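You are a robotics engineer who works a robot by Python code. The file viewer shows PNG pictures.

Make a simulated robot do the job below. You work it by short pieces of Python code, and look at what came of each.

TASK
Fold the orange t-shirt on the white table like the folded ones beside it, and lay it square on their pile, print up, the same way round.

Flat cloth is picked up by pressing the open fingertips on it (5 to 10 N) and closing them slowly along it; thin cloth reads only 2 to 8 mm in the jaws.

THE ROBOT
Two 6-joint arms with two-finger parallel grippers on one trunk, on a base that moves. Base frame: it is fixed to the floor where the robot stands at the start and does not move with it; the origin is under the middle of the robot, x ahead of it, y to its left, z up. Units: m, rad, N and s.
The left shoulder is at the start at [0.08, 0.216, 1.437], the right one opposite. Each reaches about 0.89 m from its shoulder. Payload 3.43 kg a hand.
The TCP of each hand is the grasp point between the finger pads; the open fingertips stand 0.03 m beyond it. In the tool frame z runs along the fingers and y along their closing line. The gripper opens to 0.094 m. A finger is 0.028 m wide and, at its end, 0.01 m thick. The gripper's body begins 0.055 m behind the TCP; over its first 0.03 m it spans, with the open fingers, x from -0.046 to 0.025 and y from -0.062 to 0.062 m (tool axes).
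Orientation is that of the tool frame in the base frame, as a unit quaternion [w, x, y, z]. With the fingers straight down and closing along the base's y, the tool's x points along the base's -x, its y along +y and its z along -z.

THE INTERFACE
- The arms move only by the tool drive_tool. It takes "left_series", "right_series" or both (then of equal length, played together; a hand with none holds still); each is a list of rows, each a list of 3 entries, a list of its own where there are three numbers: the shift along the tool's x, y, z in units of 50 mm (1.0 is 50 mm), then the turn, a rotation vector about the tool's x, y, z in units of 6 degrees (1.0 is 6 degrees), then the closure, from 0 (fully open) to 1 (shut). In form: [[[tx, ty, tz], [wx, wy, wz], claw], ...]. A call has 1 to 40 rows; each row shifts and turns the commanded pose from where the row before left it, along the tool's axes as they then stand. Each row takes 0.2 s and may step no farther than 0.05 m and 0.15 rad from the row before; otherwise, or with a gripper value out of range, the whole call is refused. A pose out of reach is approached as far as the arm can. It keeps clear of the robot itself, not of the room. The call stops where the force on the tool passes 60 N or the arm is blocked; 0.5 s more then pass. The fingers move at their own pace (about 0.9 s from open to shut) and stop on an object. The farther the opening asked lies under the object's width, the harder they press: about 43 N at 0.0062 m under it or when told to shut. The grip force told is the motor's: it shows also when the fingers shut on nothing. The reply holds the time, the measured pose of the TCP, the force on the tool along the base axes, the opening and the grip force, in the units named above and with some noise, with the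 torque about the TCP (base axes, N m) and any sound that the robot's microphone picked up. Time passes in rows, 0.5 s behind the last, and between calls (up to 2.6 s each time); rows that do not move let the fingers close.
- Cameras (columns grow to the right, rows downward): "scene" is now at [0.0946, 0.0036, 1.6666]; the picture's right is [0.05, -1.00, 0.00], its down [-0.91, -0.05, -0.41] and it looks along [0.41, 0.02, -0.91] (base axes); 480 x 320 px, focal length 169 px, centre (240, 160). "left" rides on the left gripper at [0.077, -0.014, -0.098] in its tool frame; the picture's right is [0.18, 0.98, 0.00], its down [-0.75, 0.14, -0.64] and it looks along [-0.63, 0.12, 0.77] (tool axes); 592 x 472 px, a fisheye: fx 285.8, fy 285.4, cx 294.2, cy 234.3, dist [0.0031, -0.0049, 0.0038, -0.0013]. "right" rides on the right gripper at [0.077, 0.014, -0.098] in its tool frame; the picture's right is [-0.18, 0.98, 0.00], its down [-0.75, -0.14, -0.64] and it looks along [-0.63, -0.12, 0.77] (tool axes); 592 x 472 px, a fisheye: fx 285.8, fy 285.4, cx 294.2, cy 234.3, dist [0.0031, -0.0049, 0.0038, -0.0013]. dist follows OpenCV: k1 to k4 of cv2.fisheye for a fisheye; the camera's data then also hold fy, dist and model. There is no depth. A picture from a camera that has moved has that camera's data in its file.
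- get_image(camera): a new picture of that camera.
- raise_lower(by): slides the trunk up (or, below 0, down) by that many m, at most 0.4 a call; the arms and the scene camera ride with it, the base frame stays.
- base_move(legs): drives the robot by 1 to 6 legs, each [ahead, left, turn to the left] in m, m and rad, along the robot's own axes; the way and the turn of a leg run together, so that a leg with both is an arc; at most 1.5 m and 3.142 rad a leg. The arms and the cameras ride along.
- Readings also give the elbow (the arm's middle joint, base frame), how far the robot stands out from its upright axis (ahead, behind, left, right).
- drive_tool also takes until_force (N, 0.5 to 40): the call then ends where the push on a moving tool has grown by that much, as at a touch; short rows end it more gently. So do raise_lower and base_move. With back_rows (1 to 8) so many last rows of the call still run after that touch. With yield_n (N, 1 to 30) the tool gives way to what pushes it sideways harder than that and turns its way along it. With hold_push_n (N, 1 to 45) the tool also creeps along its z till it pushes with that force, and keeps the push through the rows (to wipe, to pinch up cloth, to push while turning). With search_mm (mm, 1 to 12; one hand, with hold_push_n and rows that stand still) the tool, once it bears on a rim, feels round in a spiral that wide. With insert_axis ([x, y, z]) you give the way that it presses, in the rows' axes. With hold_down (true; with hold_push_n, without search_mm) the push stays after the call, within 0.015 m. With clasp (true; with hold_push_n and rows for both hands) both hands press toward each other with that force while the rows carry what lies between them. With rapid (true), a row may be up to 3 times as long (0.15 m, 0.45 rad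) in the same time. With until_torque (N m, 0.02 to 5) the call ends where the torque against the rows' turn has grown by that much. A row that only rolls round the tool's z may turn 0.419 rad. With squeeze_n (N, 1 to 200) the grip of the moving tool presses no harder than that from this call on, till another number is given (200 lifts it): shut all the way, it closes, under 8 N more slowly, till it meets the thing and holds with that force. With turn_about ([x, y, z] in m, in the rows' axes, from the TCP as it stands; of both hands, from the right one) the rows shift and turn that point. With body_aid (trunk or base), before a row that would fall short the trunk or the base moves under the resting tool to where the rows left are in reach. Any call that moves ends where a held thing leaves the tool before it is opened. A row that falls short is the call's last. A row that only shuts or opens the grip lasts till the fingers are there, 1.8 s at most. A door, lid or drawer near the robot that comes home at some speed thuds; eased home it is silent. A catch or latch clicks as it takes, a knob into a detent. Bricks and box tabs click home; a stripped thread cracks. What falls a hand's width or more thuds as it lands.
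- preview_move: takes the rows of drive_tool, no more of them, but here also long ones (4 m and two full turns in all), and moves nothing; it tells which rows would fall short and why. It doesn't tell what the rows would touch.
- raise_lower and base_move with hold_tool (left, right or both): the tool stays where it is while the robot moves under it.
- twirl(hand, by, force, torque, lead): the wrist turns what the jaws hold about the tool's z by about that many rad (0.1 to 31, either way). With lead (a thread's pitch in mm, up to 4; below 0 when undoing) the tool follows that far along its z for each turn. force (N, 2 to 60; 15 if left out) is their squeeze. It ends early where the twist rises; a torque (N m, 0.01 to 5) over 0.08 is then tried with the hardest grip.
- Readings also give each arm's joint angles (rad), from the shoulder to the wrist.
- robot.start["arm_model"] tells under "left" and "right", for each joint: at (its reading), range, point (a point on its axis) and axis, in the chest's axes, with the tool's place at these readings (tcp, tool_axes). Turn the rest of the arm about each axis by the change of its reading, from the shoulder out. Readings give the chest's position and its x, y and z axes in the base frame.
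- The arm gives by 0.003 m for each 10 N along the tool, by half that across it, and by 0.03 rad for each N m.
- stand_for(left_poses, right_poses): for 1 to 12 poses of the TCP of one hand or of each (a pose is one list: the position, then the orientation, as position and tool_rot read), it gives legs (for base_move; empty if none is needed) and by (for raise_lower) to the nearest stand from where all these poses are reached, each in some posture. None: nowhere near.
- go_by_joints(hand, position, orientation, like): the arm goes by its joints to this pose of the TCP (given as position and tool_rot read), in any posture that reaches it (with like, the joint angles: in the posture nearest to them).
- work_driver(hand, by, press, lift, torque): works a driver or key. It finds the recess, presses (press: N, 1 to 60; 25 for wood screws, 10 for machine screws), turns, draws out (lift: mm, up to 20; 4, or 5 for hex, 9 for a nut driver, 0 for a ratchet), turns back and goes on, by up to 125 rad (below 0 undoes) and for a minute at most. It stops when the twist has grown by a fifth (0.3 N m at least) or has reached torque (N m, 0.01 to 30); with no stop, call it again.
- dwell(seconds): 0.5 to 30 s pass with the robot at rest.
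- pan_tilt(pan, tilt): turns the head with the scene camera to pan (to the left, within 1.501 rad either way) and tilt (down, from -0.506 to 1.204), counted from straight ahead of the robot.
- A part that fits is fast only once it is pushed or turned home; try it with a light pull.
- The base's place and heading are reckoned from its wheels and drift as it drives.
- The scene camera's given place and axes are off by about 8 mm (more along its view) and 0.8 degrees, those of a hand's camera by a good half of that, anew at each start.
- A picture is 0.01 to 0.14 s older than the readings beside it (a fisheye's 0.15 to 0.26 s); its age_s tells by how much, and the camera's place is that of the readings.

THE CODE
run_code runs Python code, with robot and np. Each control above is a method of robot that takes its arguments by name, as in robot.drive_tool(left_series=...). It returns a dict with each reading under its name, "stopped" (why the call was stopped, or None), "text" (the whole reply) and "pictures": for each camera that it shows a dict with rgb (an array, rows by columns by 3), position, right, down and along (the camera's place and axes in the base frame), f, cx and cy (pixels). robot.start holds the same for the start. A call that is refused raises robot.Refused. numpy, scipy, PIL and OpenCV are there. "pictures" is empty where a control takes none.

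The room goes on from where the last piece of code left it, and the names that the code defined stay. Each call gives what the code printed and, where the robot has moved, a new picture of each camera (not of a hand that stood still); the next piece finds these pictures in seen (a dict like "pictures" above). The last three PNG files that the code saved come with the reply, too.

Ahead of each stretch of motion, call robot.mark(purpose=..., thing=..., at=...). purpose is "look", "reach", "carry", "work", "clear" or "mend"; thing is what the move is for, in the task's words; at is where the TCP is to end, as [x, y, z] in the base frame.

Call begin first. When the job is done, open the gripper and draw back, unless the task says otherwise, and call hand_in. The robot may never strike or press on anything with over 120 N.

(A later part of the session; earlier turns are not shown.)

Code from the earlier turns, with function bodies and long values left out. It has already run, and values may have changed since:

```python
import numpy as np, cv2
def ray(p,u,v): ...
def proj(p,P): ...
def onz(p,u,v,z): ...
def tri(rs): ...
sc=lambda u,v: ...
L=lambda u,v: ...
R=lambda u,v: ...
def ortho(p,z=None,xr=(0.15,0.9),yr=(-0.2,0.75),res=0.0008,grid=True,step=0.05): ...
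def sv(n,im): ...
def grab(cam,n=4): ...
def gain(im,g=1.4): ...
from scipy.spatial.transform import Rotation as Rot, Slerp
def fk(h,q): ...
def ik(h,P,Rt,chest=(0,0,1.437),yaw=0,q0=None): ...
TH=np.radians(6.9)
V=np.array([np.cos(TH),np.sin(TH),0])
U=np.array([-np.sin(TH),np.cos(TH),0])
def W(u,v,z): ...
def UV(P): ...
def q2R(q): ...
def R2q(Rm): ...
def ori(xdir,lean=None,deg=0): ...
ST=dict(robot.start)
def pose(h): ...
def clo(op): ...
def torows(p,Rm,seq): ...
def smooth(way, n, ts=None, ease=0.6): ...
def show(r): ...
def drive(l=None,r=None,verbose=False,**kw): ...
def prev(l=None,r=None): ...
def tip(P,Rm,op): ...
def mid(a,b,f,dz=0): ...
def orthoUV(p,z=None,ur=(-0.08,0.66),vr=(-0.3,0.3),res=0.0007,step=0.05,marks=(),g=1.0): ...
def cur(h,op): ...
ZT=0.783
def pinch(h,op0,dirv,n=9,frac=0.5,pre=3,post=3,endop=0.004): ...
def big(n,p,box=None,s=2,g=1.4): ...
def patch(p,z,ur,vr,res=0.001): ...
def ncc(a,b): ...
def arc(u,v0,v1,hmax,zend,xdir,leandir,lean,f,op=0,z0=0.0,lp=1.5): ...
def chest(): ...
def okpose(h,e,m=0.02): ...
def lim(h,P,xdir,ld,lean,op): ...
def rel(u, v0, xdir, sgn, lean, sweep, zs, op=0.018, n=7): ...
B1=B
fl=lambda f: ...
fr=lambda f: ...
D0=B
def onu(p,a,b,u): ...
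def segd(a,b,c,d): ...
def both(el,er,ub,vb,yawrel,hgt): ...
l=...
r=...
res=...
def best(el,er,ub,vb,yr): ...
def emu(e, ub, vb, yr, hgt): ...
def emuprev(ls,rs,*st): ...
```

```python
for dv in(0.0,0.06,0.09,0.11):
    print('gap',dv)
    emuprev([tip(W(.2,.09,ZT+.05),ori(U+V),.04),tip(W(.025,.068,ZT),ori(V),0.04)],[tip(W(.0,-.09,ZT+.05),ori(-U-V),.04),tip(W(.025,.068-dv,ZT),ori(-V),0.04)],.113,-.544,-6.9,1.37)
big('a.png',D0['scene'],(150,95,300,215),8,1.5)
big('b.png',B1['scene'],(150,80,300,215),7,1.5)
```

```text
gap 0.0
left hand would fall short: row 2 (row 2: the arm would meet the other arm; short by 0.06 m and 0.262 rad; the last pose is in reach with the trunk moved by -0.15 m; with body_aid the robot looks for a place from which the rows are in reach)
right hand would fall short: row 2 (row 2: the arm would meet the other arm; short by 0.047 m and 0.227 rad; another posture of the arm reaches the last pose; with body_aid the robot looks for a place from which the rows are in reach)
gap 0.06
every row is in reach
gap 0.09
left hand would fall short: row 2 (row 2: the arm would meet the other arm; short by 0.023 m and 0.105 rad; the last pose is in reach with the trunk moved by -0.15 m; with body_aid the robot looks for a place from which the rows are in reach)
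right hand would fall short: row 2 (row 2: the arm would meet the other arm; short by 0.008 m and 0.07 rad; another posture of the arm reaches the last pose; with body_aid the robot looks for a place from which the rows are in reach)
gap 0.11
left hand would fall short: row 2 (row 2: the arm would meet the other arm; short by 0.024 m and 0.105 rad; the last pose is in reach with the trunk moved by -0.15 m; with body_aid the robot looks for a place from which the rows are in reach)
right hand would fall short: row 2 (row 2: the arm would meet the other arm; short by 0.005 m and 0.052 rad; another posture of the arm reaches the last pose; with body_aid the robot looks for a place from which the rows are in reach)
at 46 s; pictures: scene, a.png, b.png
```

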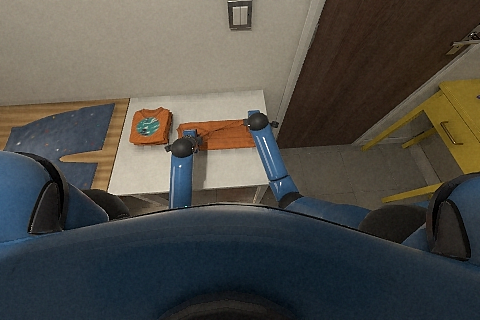

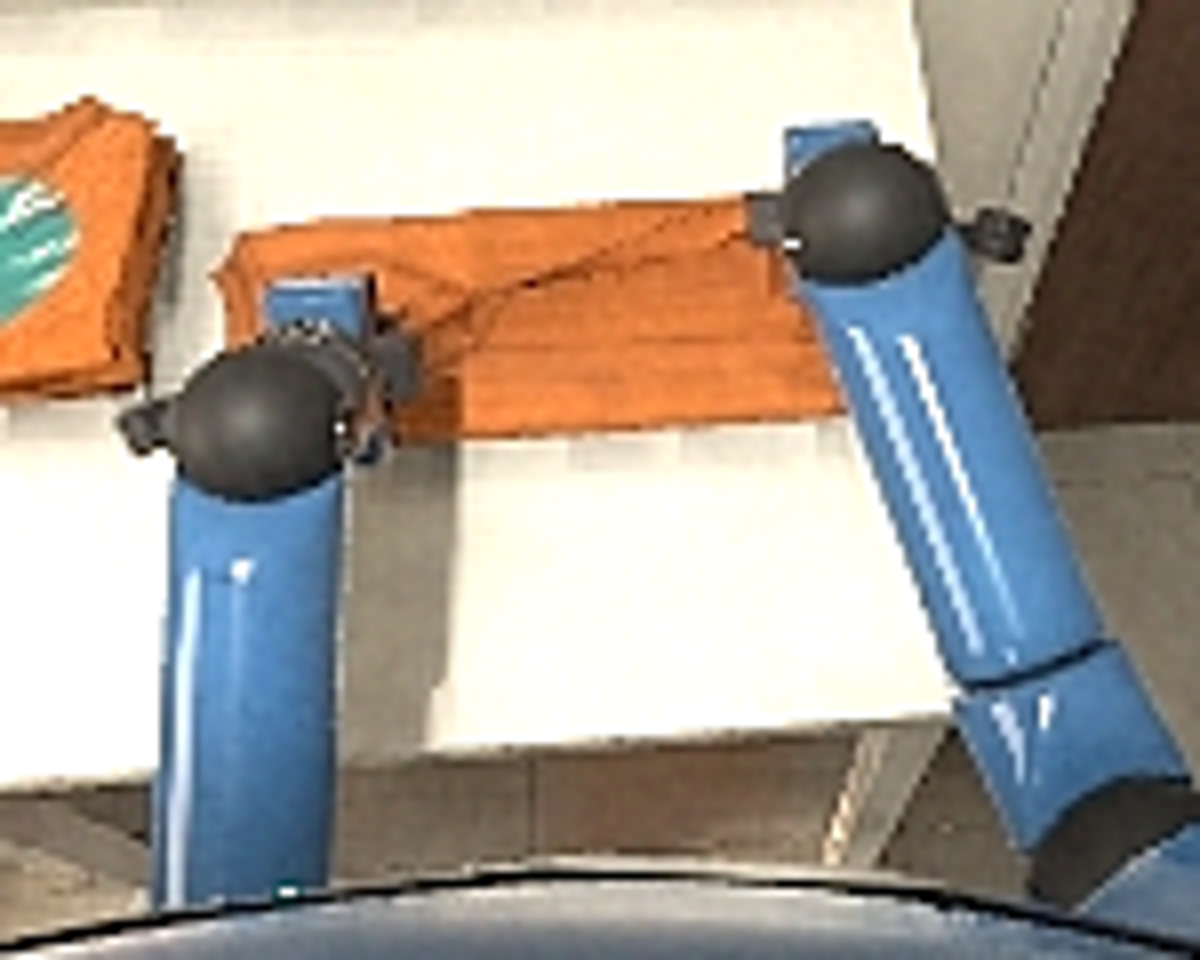

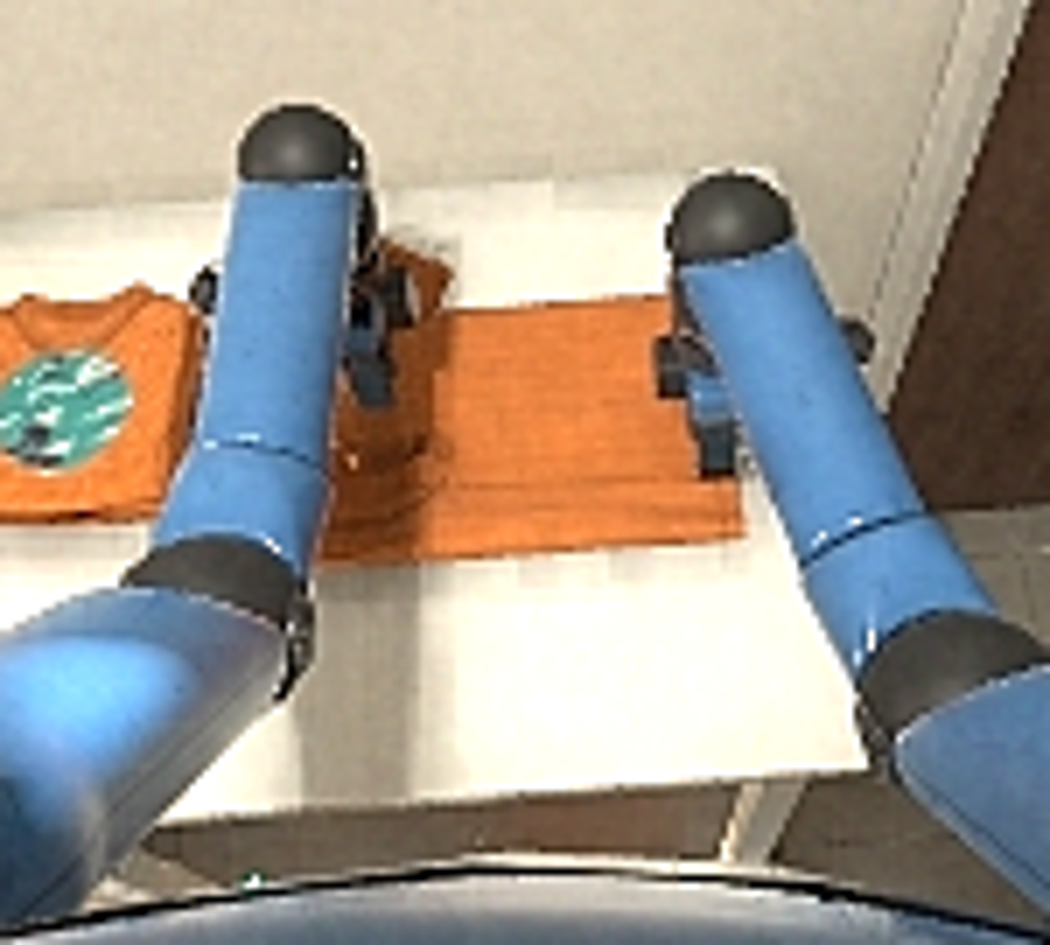

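```python
l=[tip(W(.2885,v,ZT+z),ori(U,-V,a),op) for v,z,a,op in [(-.011,.020,38,.02),(-.011,.021,32,.02),(-.011,.020,25,.02),(-.011,.018,18,.02),(-.011,.015,11,.02),(-.012,.012,6,.02),(-.016,.0105,5,.02),(-.023,.0105,5,.02),(-.031,.0105,5.5,.02),(-.039,.011,6,.02),(-.046,.013,7,.02),(-.052,.019,9,.02),(-.056,.028,12,.02),(-.058,.036,14,.02)]]
r=[tip(W(.0185,v,ZT+z),ori(-U,-V,a),op) for v,z,a,op in [(.062,.015,38,.018),(.061,.016,37,.018),(.060,.016,35,.018),(.058,.016,32,.018),(.052,.015,27,.018),(.046,.014,21,.018),(.039,.013,15,.018),(.032,.012,10,.018),(.025,.012,6,.018),(.019,.012,3,.018),(.014,.014,2,.018),(.011,.02,2,.018),(.009,.028,3,.018),(.008,.036,4,.018)]]
print([bool(okpose('left',e,0)) for e in l],[bool(okpose('right',e,0)) for e in r])
res=prev(l,r)
if 'every row' in res['text']:
    res=drive(l,r)
    B={c:grab(c,2) for c in('left','right','scene')}
    sv('a.png',orthoUV(B['scene'],z=ZT+.006))
    sv('b.png',orthoUV(B['left'],z=ZT+.010,ur=(0.1,0.42),vr=(-0.14,0.14),res=0.0003,step=.02,g=1.3))
    sv('c.png',orthoUV(B['right'],z=ZT+.006,ur=(-0.05,0.2),vr=(-0.12,0.12),res=0.0003,step=.02,g=1.7))
```

```text
[True, True, True, True, True, True, True, True, True, True, True, True, True, True] [True, True, True, True, True, True, True, True, True, True, True, True, True, True]
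every row is in reach
t 49.5 stopped None
left [0.4501 0.2297 0.8481] tip uvz [ 0.2887 -0.0585  0.819 ] F [-1.6, 1.9, -0.9] op 0.0202 grip 0.2 q [0.024, 0.017, 0.0, 2.183, -0.024, -1.962, -1.489] elb [0.123, 0.217, 0.89]
right [ 0.5542 -0.0306  0.8483] tip uvz [0.0178 0.0083 0.8184] F [-1.7, 0.4, 3.0] op 0.0176 grip 0.1 q [-0.379, 0.464, 0.0, 1.569, -0.019, -1.97, -1.318] elb [0.261, -0.143, 0.945]
chest [0.0002, 0.0001, 1.2518] [-0.0042, -0.0018, 0.001]
at 50 s; pictures: scene, right, left, a.png, b.png, c.png
```

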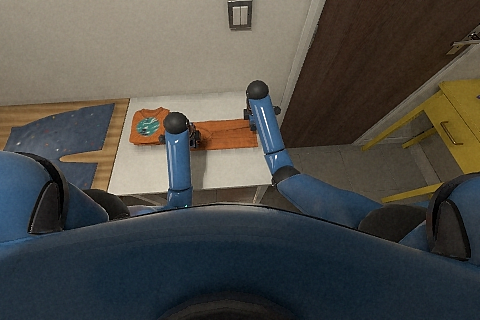

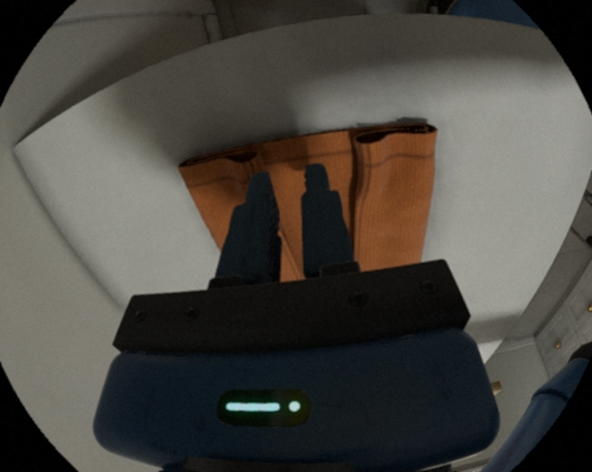

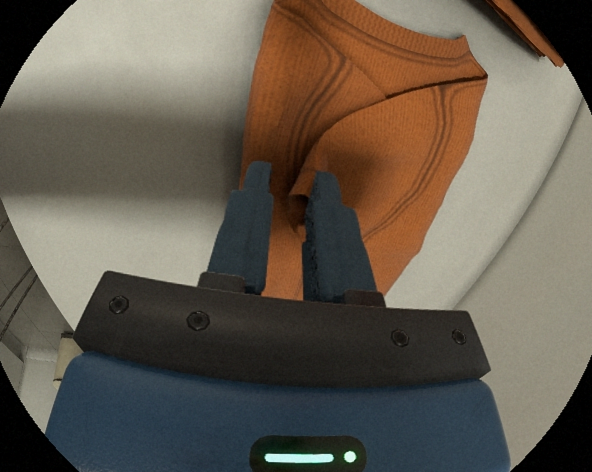

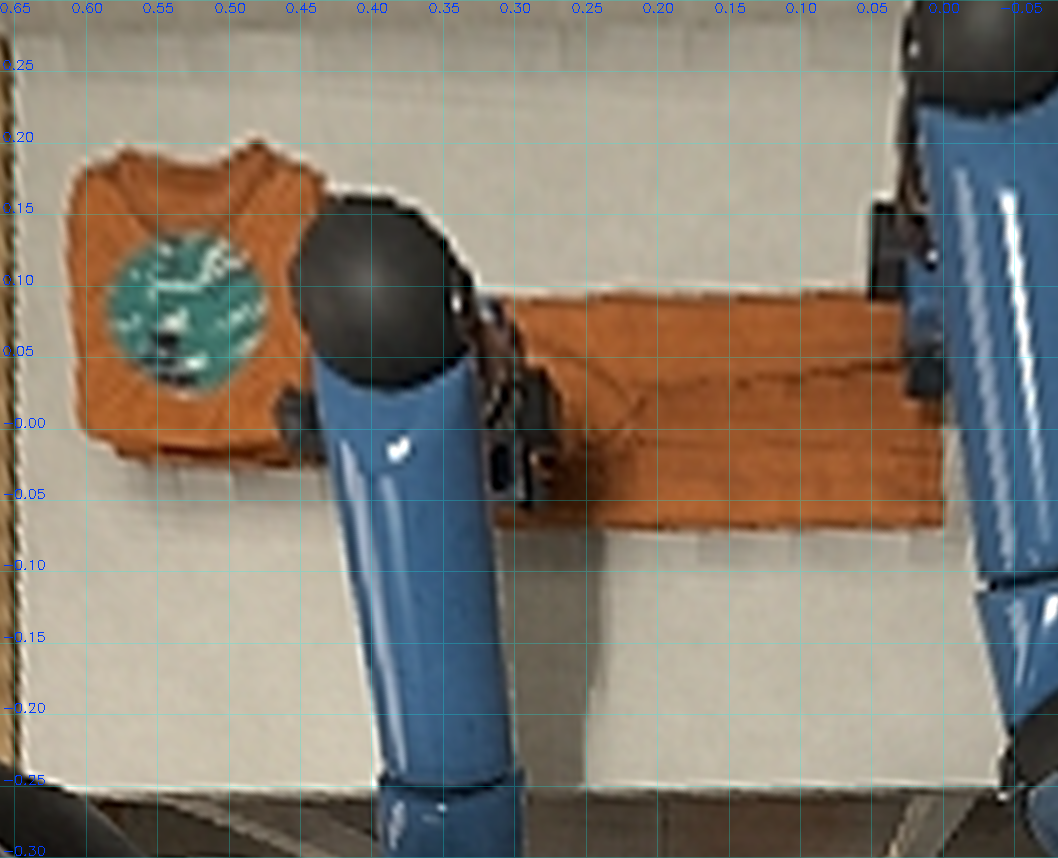

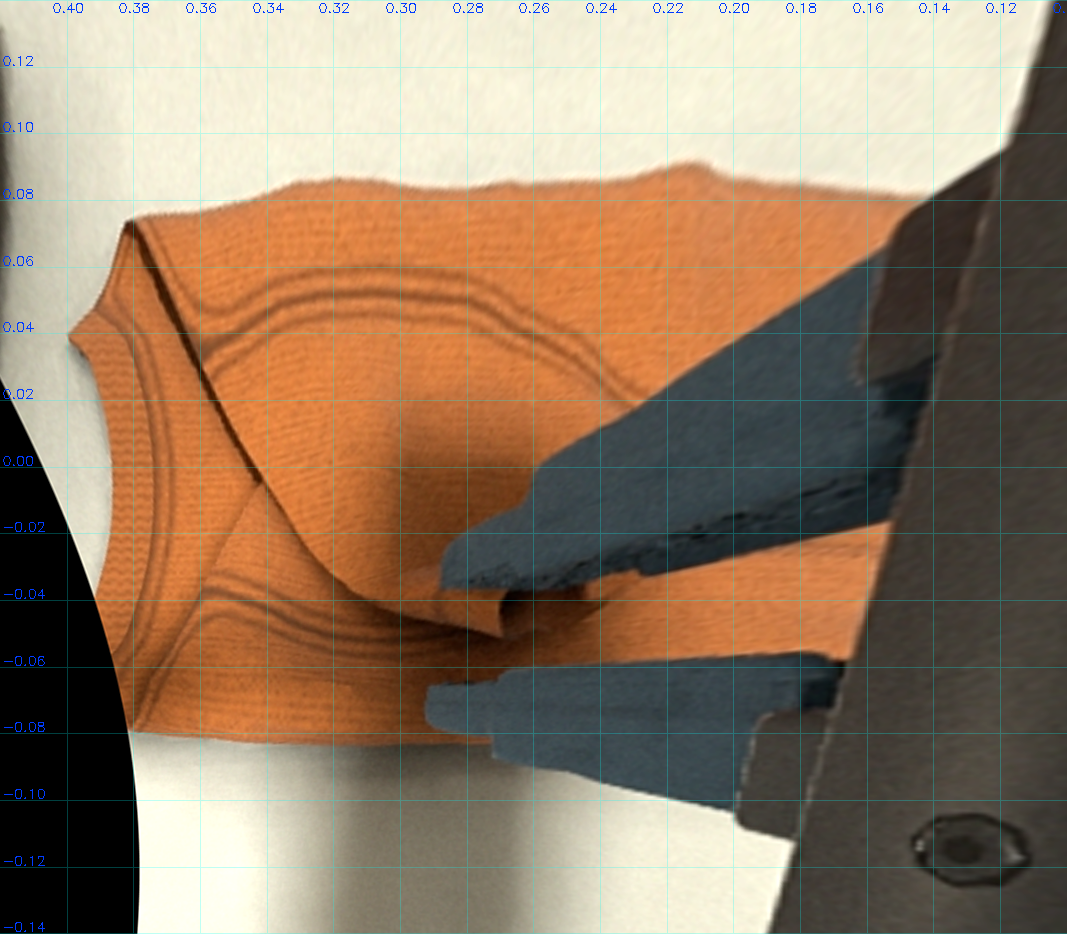

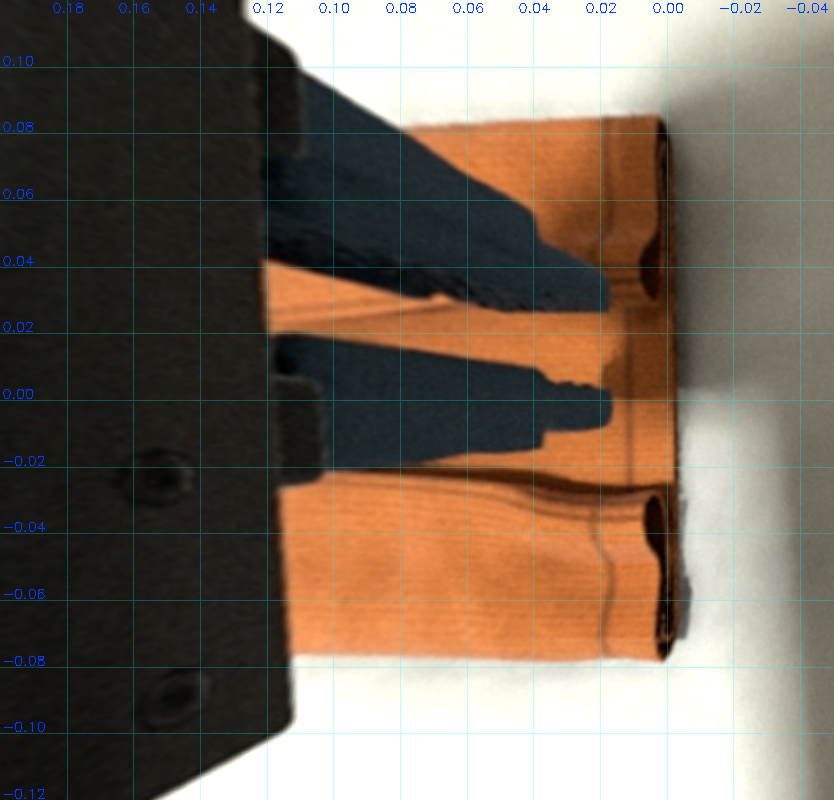

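```python
B2={c:grab(c,5) for c in('left','scene')}
big('a.png',B2['left'],(230,100,400,280),6,2.0)
big('b.png',B2['scene'],(175,105,245,160),14,1.6)
```

```text
at 50 s; pictures: a.png, b.png
```

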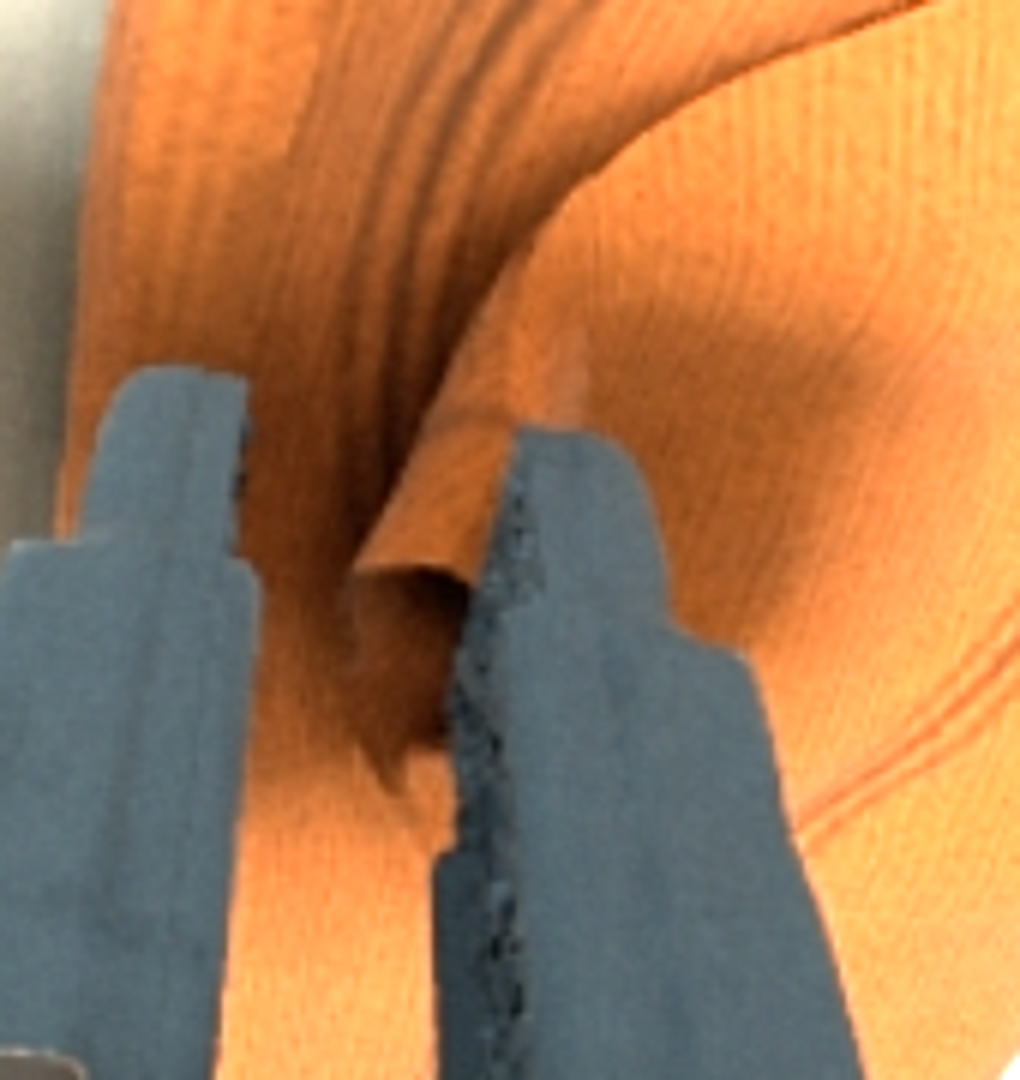

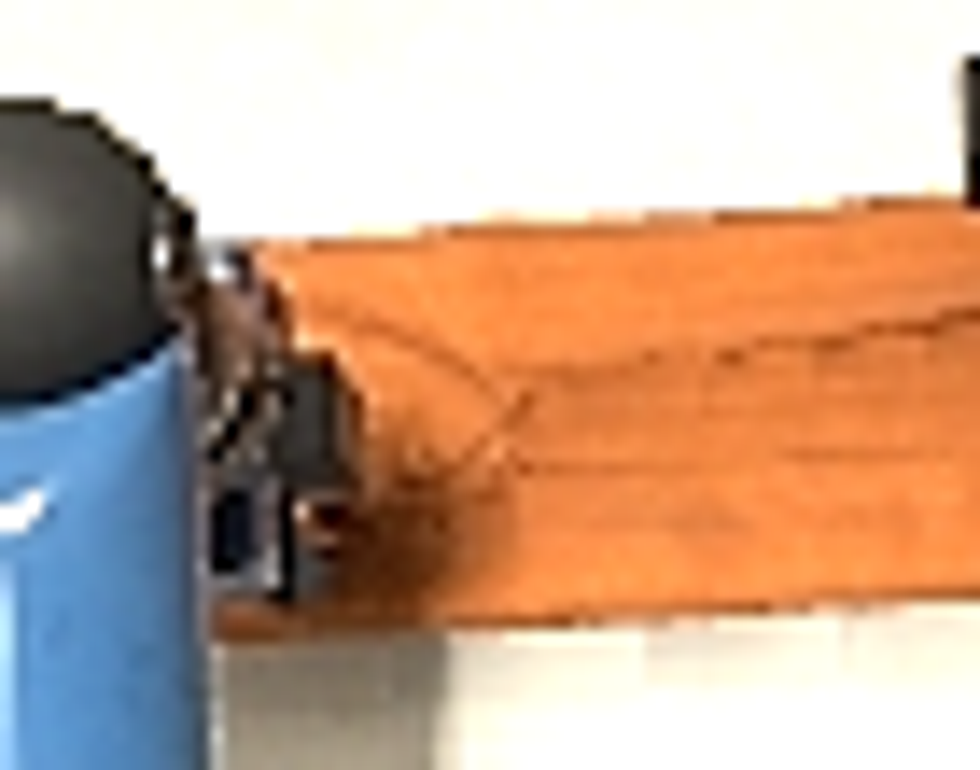

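```python
robot.mark(purpose="reach",thing="orange t-shirt: both hem corners",at=W(.029,.066,ZT+.065).round(3).tolist())
res=robot.raise_lower(by=0.10); ST.update(res); show(res)
E0={c:grab(c,2) for c in('left','right','scene')}
sv('a.png',orthoUV(E0['left'],z=ZT+.010,ur=(0.1,0.42),vr=(-0.14,0.14),res=0.0003,step=.02,g=1.3))
FL=ori(V); NR=ori(-V,-V,12)
el=tip(W(.029,.066,ZT+.035),FL,.044); er=tip(W(.029,-.058,ZT+.038),NR,.044)
sl=cur('left',.02); sr=cur('right',.018)
l=smooth([sl,tip(W(.19,.035,ZT+.10),Slerp([0,1],Rot.from_matrix([sl[1],FL]))(.5).as_matrix(),.035),el],17,ease=.5)
r=smooth([sr,er],15,ease=.5); r+=[r[-1]]*2
c,y=chest(); cb=UV(c)
print([both(a,b,cb[0],cb[1],-6.9,c[2])[:3] for a,b in zip(l[::2],r[::2])])
res=prev(l,r)
```

```text
t 51.3 stopped None
left [0.4505 0.2297 0.9479] tip uvz [ 0.2886 -0.0582  0.9188] F [-0.2, 1.4, 0.9] op 0.0202 grip 0.1 q [0.026, 0.017, 0.0, 2.182, -0.024, -1.96, -1.489] elb [0.123, 0.217, 0.991]
right [ 0.5549 -0.0305  0.948 ] tip uvz [0.0178 0.009  0.9181] F [-1.7, -1.5, 2.1] op 0.0176 grip 0.1 q [-0.379, 0.466, 0.0, 1.566, -0.019, -1.969, -1.318] elb [0.262, -0.143, 1.045]
chest [0.0003, 0.0001, 1.3523] [-0.0042, -0.0018, 0.001]
[(0.0, 0.0, np.float64(0.276)), (0.0, 0.0, np.float64(0.256)), (0.0, 0.0, np.float64(0.23)), (0.0, 0.0, np.float64(0.204)), (0.0, 0.0, np.float64(0.181)), (0.0, 0.0, np.float64(0.16)), (0.0, 0.0, np.float64(0.132)), (0.0, 0.0, np.float64(0.108)), (0.0, 0.0, np.float64(0.091))]
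every row is in reach
at 51 s; pictures: scene, right, left, a.png
```

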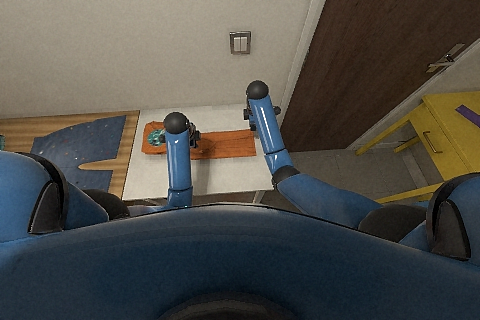

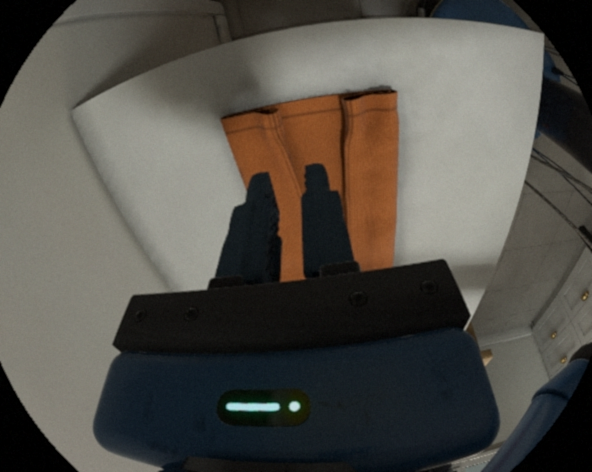

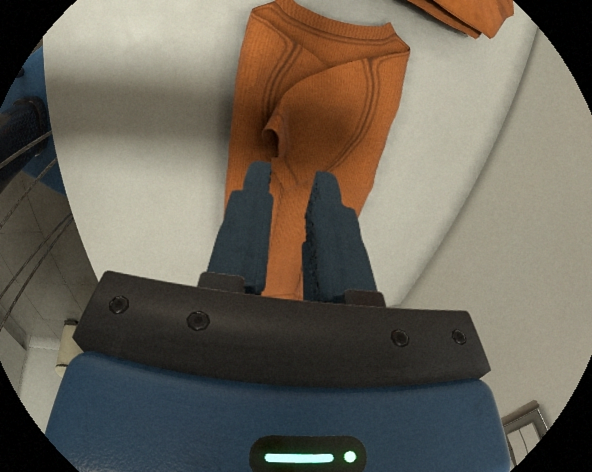

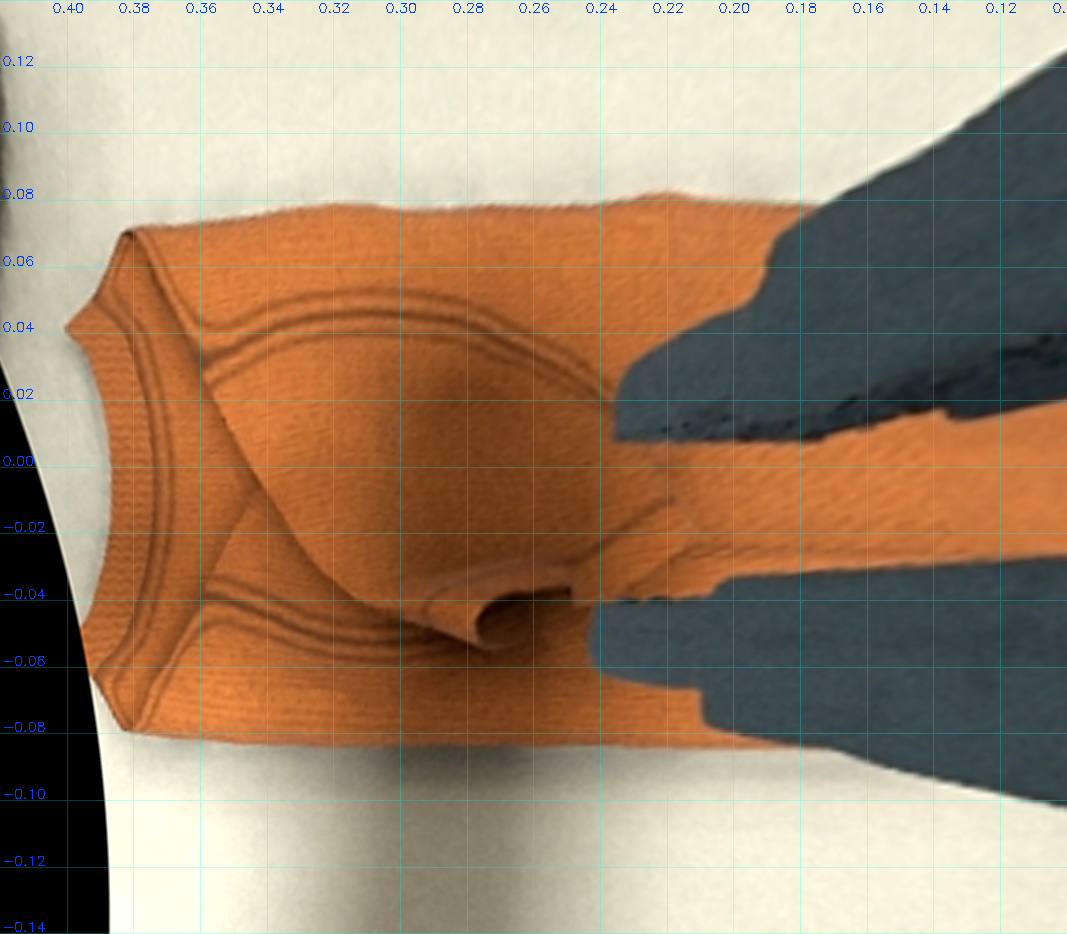

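```python
er=tip(W(.029,-.058,ZT+.034),ori(-V,-V,16),.044); el=tip(W(.029,.066,ZT+.032),FL,.044)
l=smooth([sl,tip(W(.19,.035,ZT+.10),Slerp([0,1],Rot.from_matrix([sl[1],FL]))(.5).as_matrix(),.035),el],17,ease=.5)
r=smooth([sr,er],15,ease=.5); r+=[r[-1]]*2
print(both(el,er,cb[0],cb[1],-6.9,c[2]))
res=drive(l,r)
B={c:grab(c,2) for c in('left','right','scene')}
sv('a.png',orthoUV(B['left'],z=ZT+.005,ur=(-0.06,0.24),vr=(-0.12,0.14),res=0.0003,step=.02,g=1.4))
sv('b.png',orthoUV(B['right'],z=ZT+.005,ur=(-0.06,0.24),vr=(-0.12,0.14),res=0.0003,step=.02,g=1.8))
```

```text
(0.0, 0.0, np.float64(0.1), 1.1, 1.0, array([-2.62,  0.35]))
t 55.3 stopped None
left [ 0.6121 -0.012   0.8455] tip uvz [0.0294 0.0662 0.8155] F [-0.8, 0.5, -0.9] op 0.0423 grip 0.1 q [-0.407, 0.702, 0.0, 0.831, -0.007, -1.531, -2.608] elb [0.321, 0.112, 1.1]
right [ 0.4808 -0.0284  0.8459] tip uvz [ 0.0287 -0.0579  0.8171] F [-1.7, -0.1, 1.6] op 0.0445 grip 0.1 q [-0.482, 0.099, 0.0, 1.738, -0.098, -1.574, 0.347] elb [0.144, -0.182, 0.996]
chest [0.0001, 0.0002, 1.3523] [-0.0042, -0.0018, 0.001]
at 55 s; pictures: scene, right, left, a.png, b.png
```

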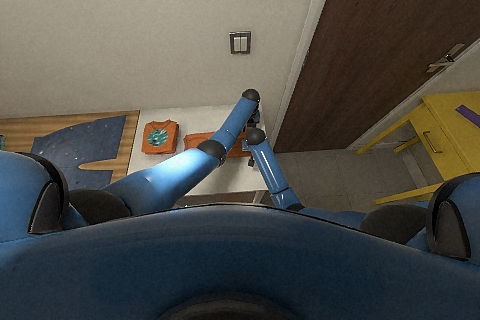

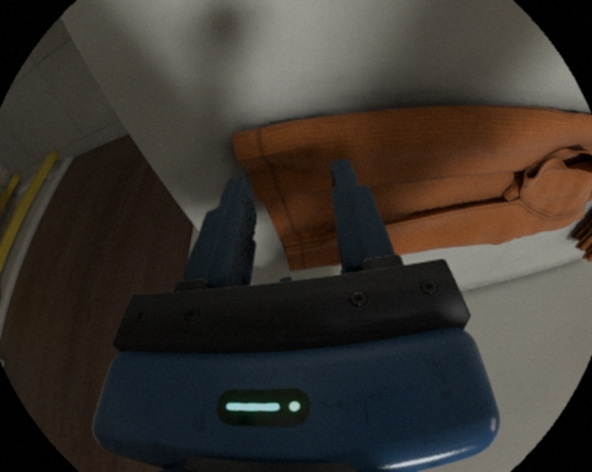

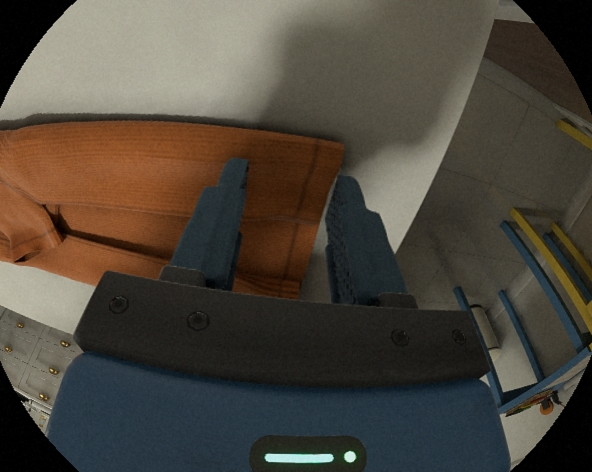

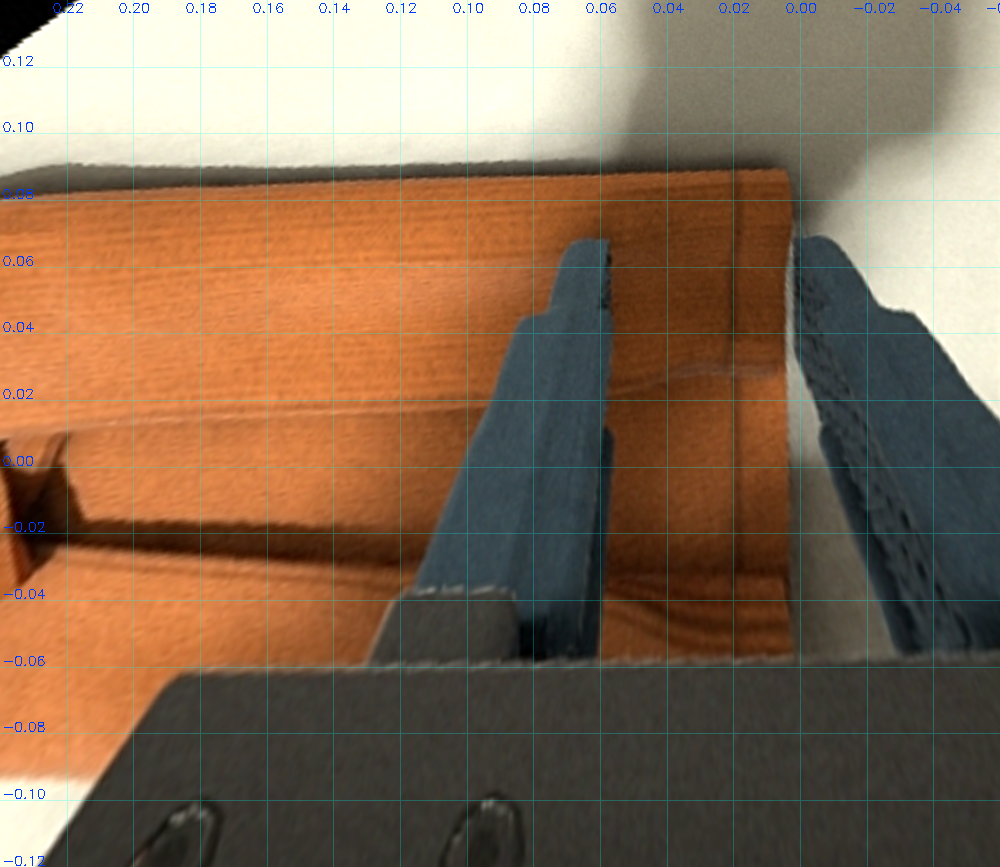

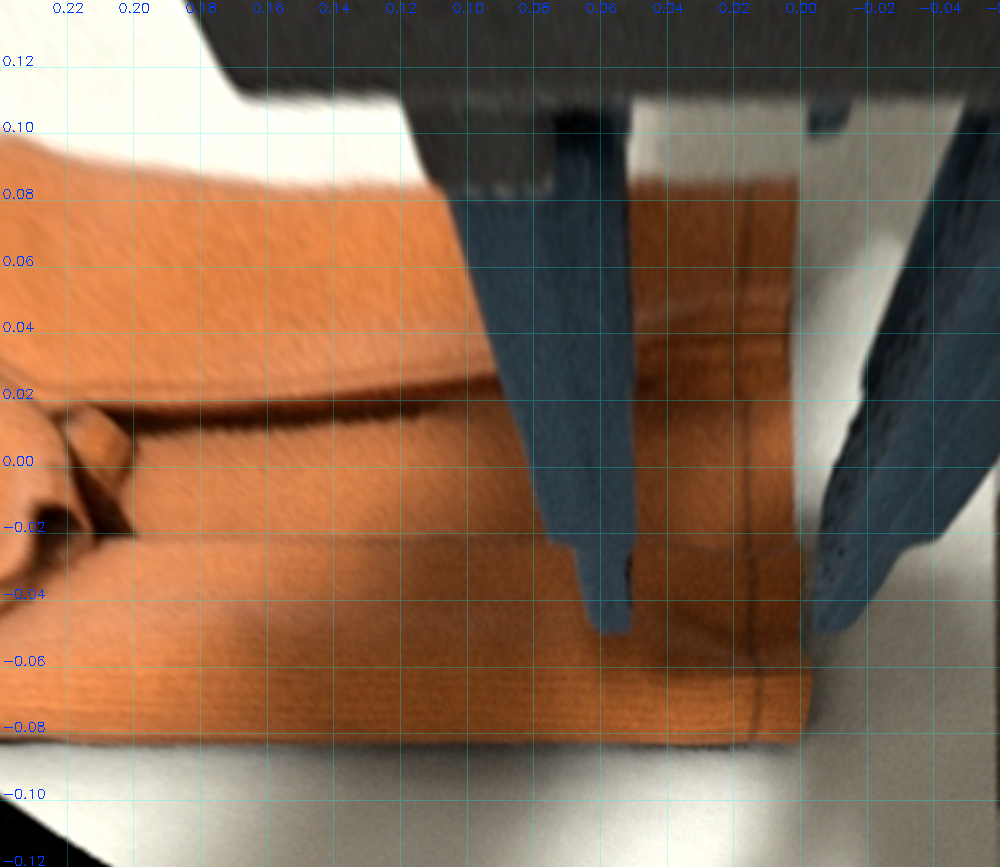

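```python
NR=ori(-V,-V,13)
l=smooth([cur('left',.044),tip(W(.0305,.068,ZT+.005),FL,.044)],5,ease=.6)
r=smooth([cur('right',.044),tip(W(.029,-.059,ZT+.008),NR,.044)],5,ease=.6)
res=drive(l,r)
robot.mark(purpose="work",thing="orange t-shirt: pinch both hem corners",at=W(.048,.068,ZT+.032).round(3).tolist())
res=drive(pinch('left',.044,U,n=8,pre=3,post=2,endop=.008),pinch('right',.044,U,n=8,pre=3,post=2,endop=.008),hold_push_n=7)
B={c:grab(c,2) for c in('left','right')}
big('a.png',B['left'],(150,60,450,300),3.,1.6); big('b.png',B['right'],(150,60,450,300),3.,2.2)
```

```text
t 57.0 stopped None
left [ 0.6147 -0.0102  0.8184] tip uvz [0.0306 0.0688 0.7884] F [-0.8, 1.1, 1.2] op 0.0423 grip 0.0 q [-0.398, 0.745, 0.0, 0.663, 0.005, -1.41, -2.625] elb [0.332, 0.11, 1.111]
right [ 0.4804 -0.0276  0.8206] tip uvz [ 0.0297 -0.0596  0.7914] F [-1.1, -0.4, 3.2] op 0.0437 grip 0.1 q [-0.475, 0.115, 0.0, 1.646, -0.077, -1.541, 0.347] elb [0.15, -0.18, 0.997]
chest [0.0002, 0.0, 1.3523] [-0.0042, -0.0018, 0.001]
t 64.6 stopped None
left [0.6125 0.0061 0.8144] tip uvz [0.047  0.0688 0.7844] F [-0.6, -3.2, 7.0] op 0.0053 grip 9.0 q [-0.372, 0.702, 0.0, 0.73, 0.005, -1.426, -2.651] elb [0.324, 0.12, 1.1]
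right [ 0.4796 -0.0101  0.8165] tip uvz [ 0.047  -0.0583  0.7873] F [0.1, -2.0, 6.7] op 0.0045 grip 6.4 q [-0.515, 0.14, 0.0, 1.6, -0.089, -1.527, 0.387] elb [0.156, -0.173, 0.999]
chest [-0.0012, -0.0004, 1.3523] [-0.0042, -0.0018, 0.001]
at 65 s; pictures: scene, right, left, a.png, b.png
```

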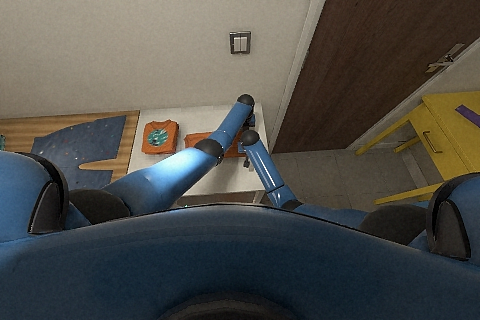

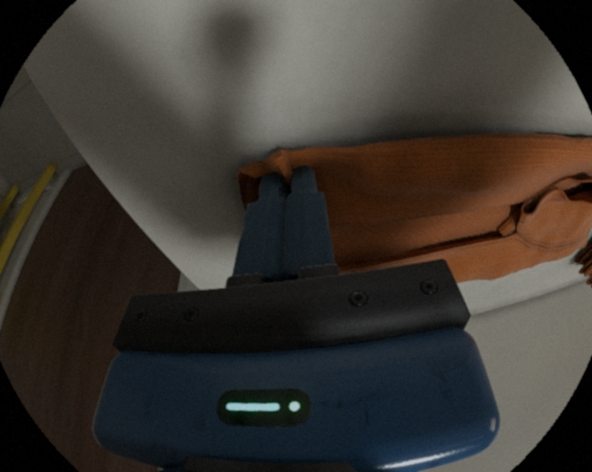

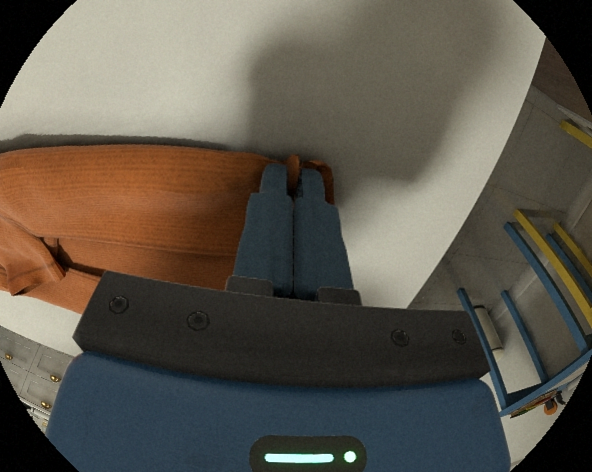

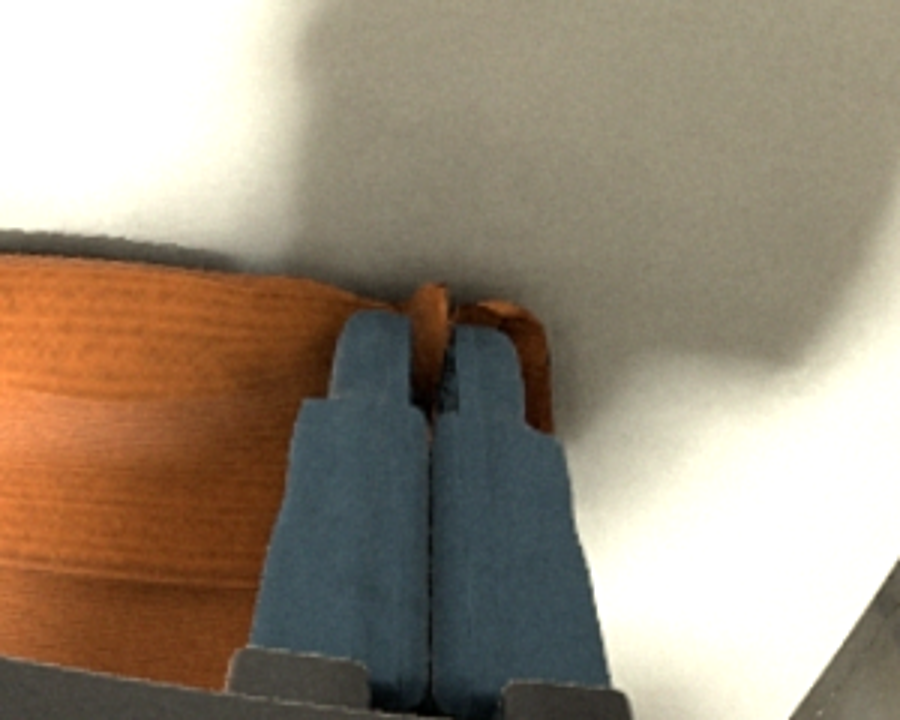

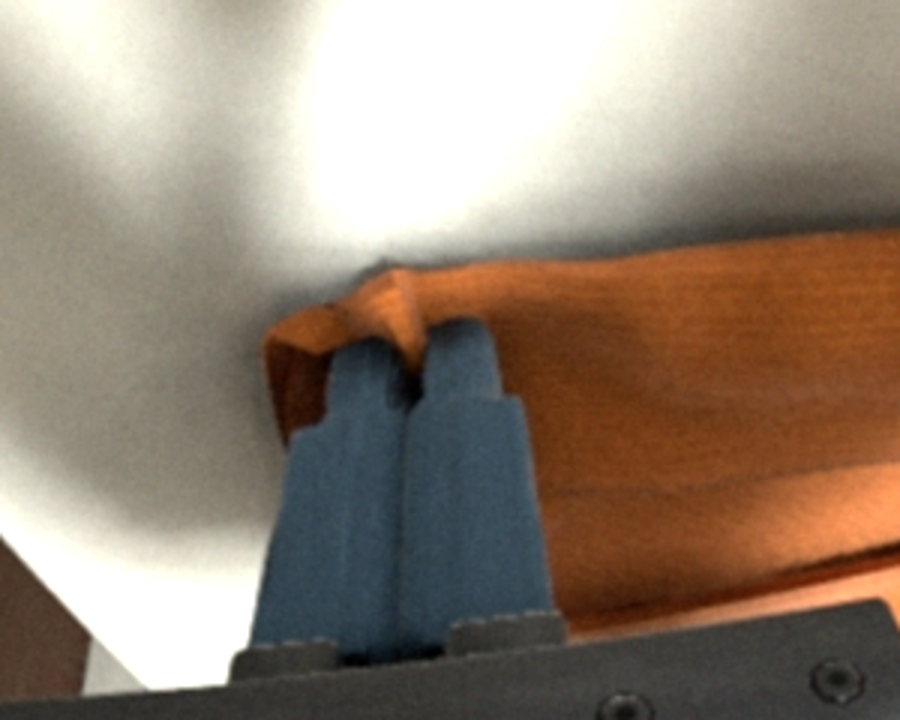

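```python
robot.mark(purpose="work",thing="orange t-shirt: fold the hem up to the shoulders",at=W(.331,.06,ZT+.05).round(3).tolist())
l=smooth([cur('left',0),tip(W(.06,.068,ZT+.02),FL,0),tip(W(.085,.067,ZT+.033),FL,0)],7,ease=.4)
r=smooth([cur('right',0),tip(W(.06,-.059,ZT+.023),ori(-V,-V,14),0),tip(W(.085,-.06,ZT+.036),ori(-V,-V,17),0)],7,ease=.4)
c,y=chest(); cb=UV(c); print(both(l[-1],r[-1],cb[0],cb[1],-6.9,c[2]))
res=prev(l,r)
if 'every row' in res['text']:
    res=drive(l,r)
    B={c:grab(c,2) for c in('left','right')}
    big('a.png',B['left'],(100,40,450,320),3.,1.6); big('b.png',B['right'],(130,40,480,320),3.,2.2)
```

```text
(0.0, 0.0, np.float64(0.085), 1.08, 1.0, array([-2.71,  0.48]))
every row is in reach
t 66.6 stopped None
left [0.6067 0.0444 0.8425] tip uvz [0.0861 0.0675 0.8125] F [-1.6, 0.1, -0.1] op 0.005 grip 7.8 q [-0.316, 0.6, 0.0, 1.004, -0.003, -1.606, -2.707] elb [0.304, 0.143, 1.074]
right [0.4725 0.0272 0.8453] tip uvz [ 0.085  -0.0593  0.8165] F [-0.1, -0.1, 0.6] op 0.0042 grip 4.8 q [-0.614, 0.154, 0.0, 1.665, -0.134, -1.564, 0.476] elb [0.155, -0.162, 1.0]
chest [0.0005, -0.0001, 1.3523] [-0.0042, -0.0018, 0.001]
at 67 s; pictures: scene, right, left, a.png, b.png
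```

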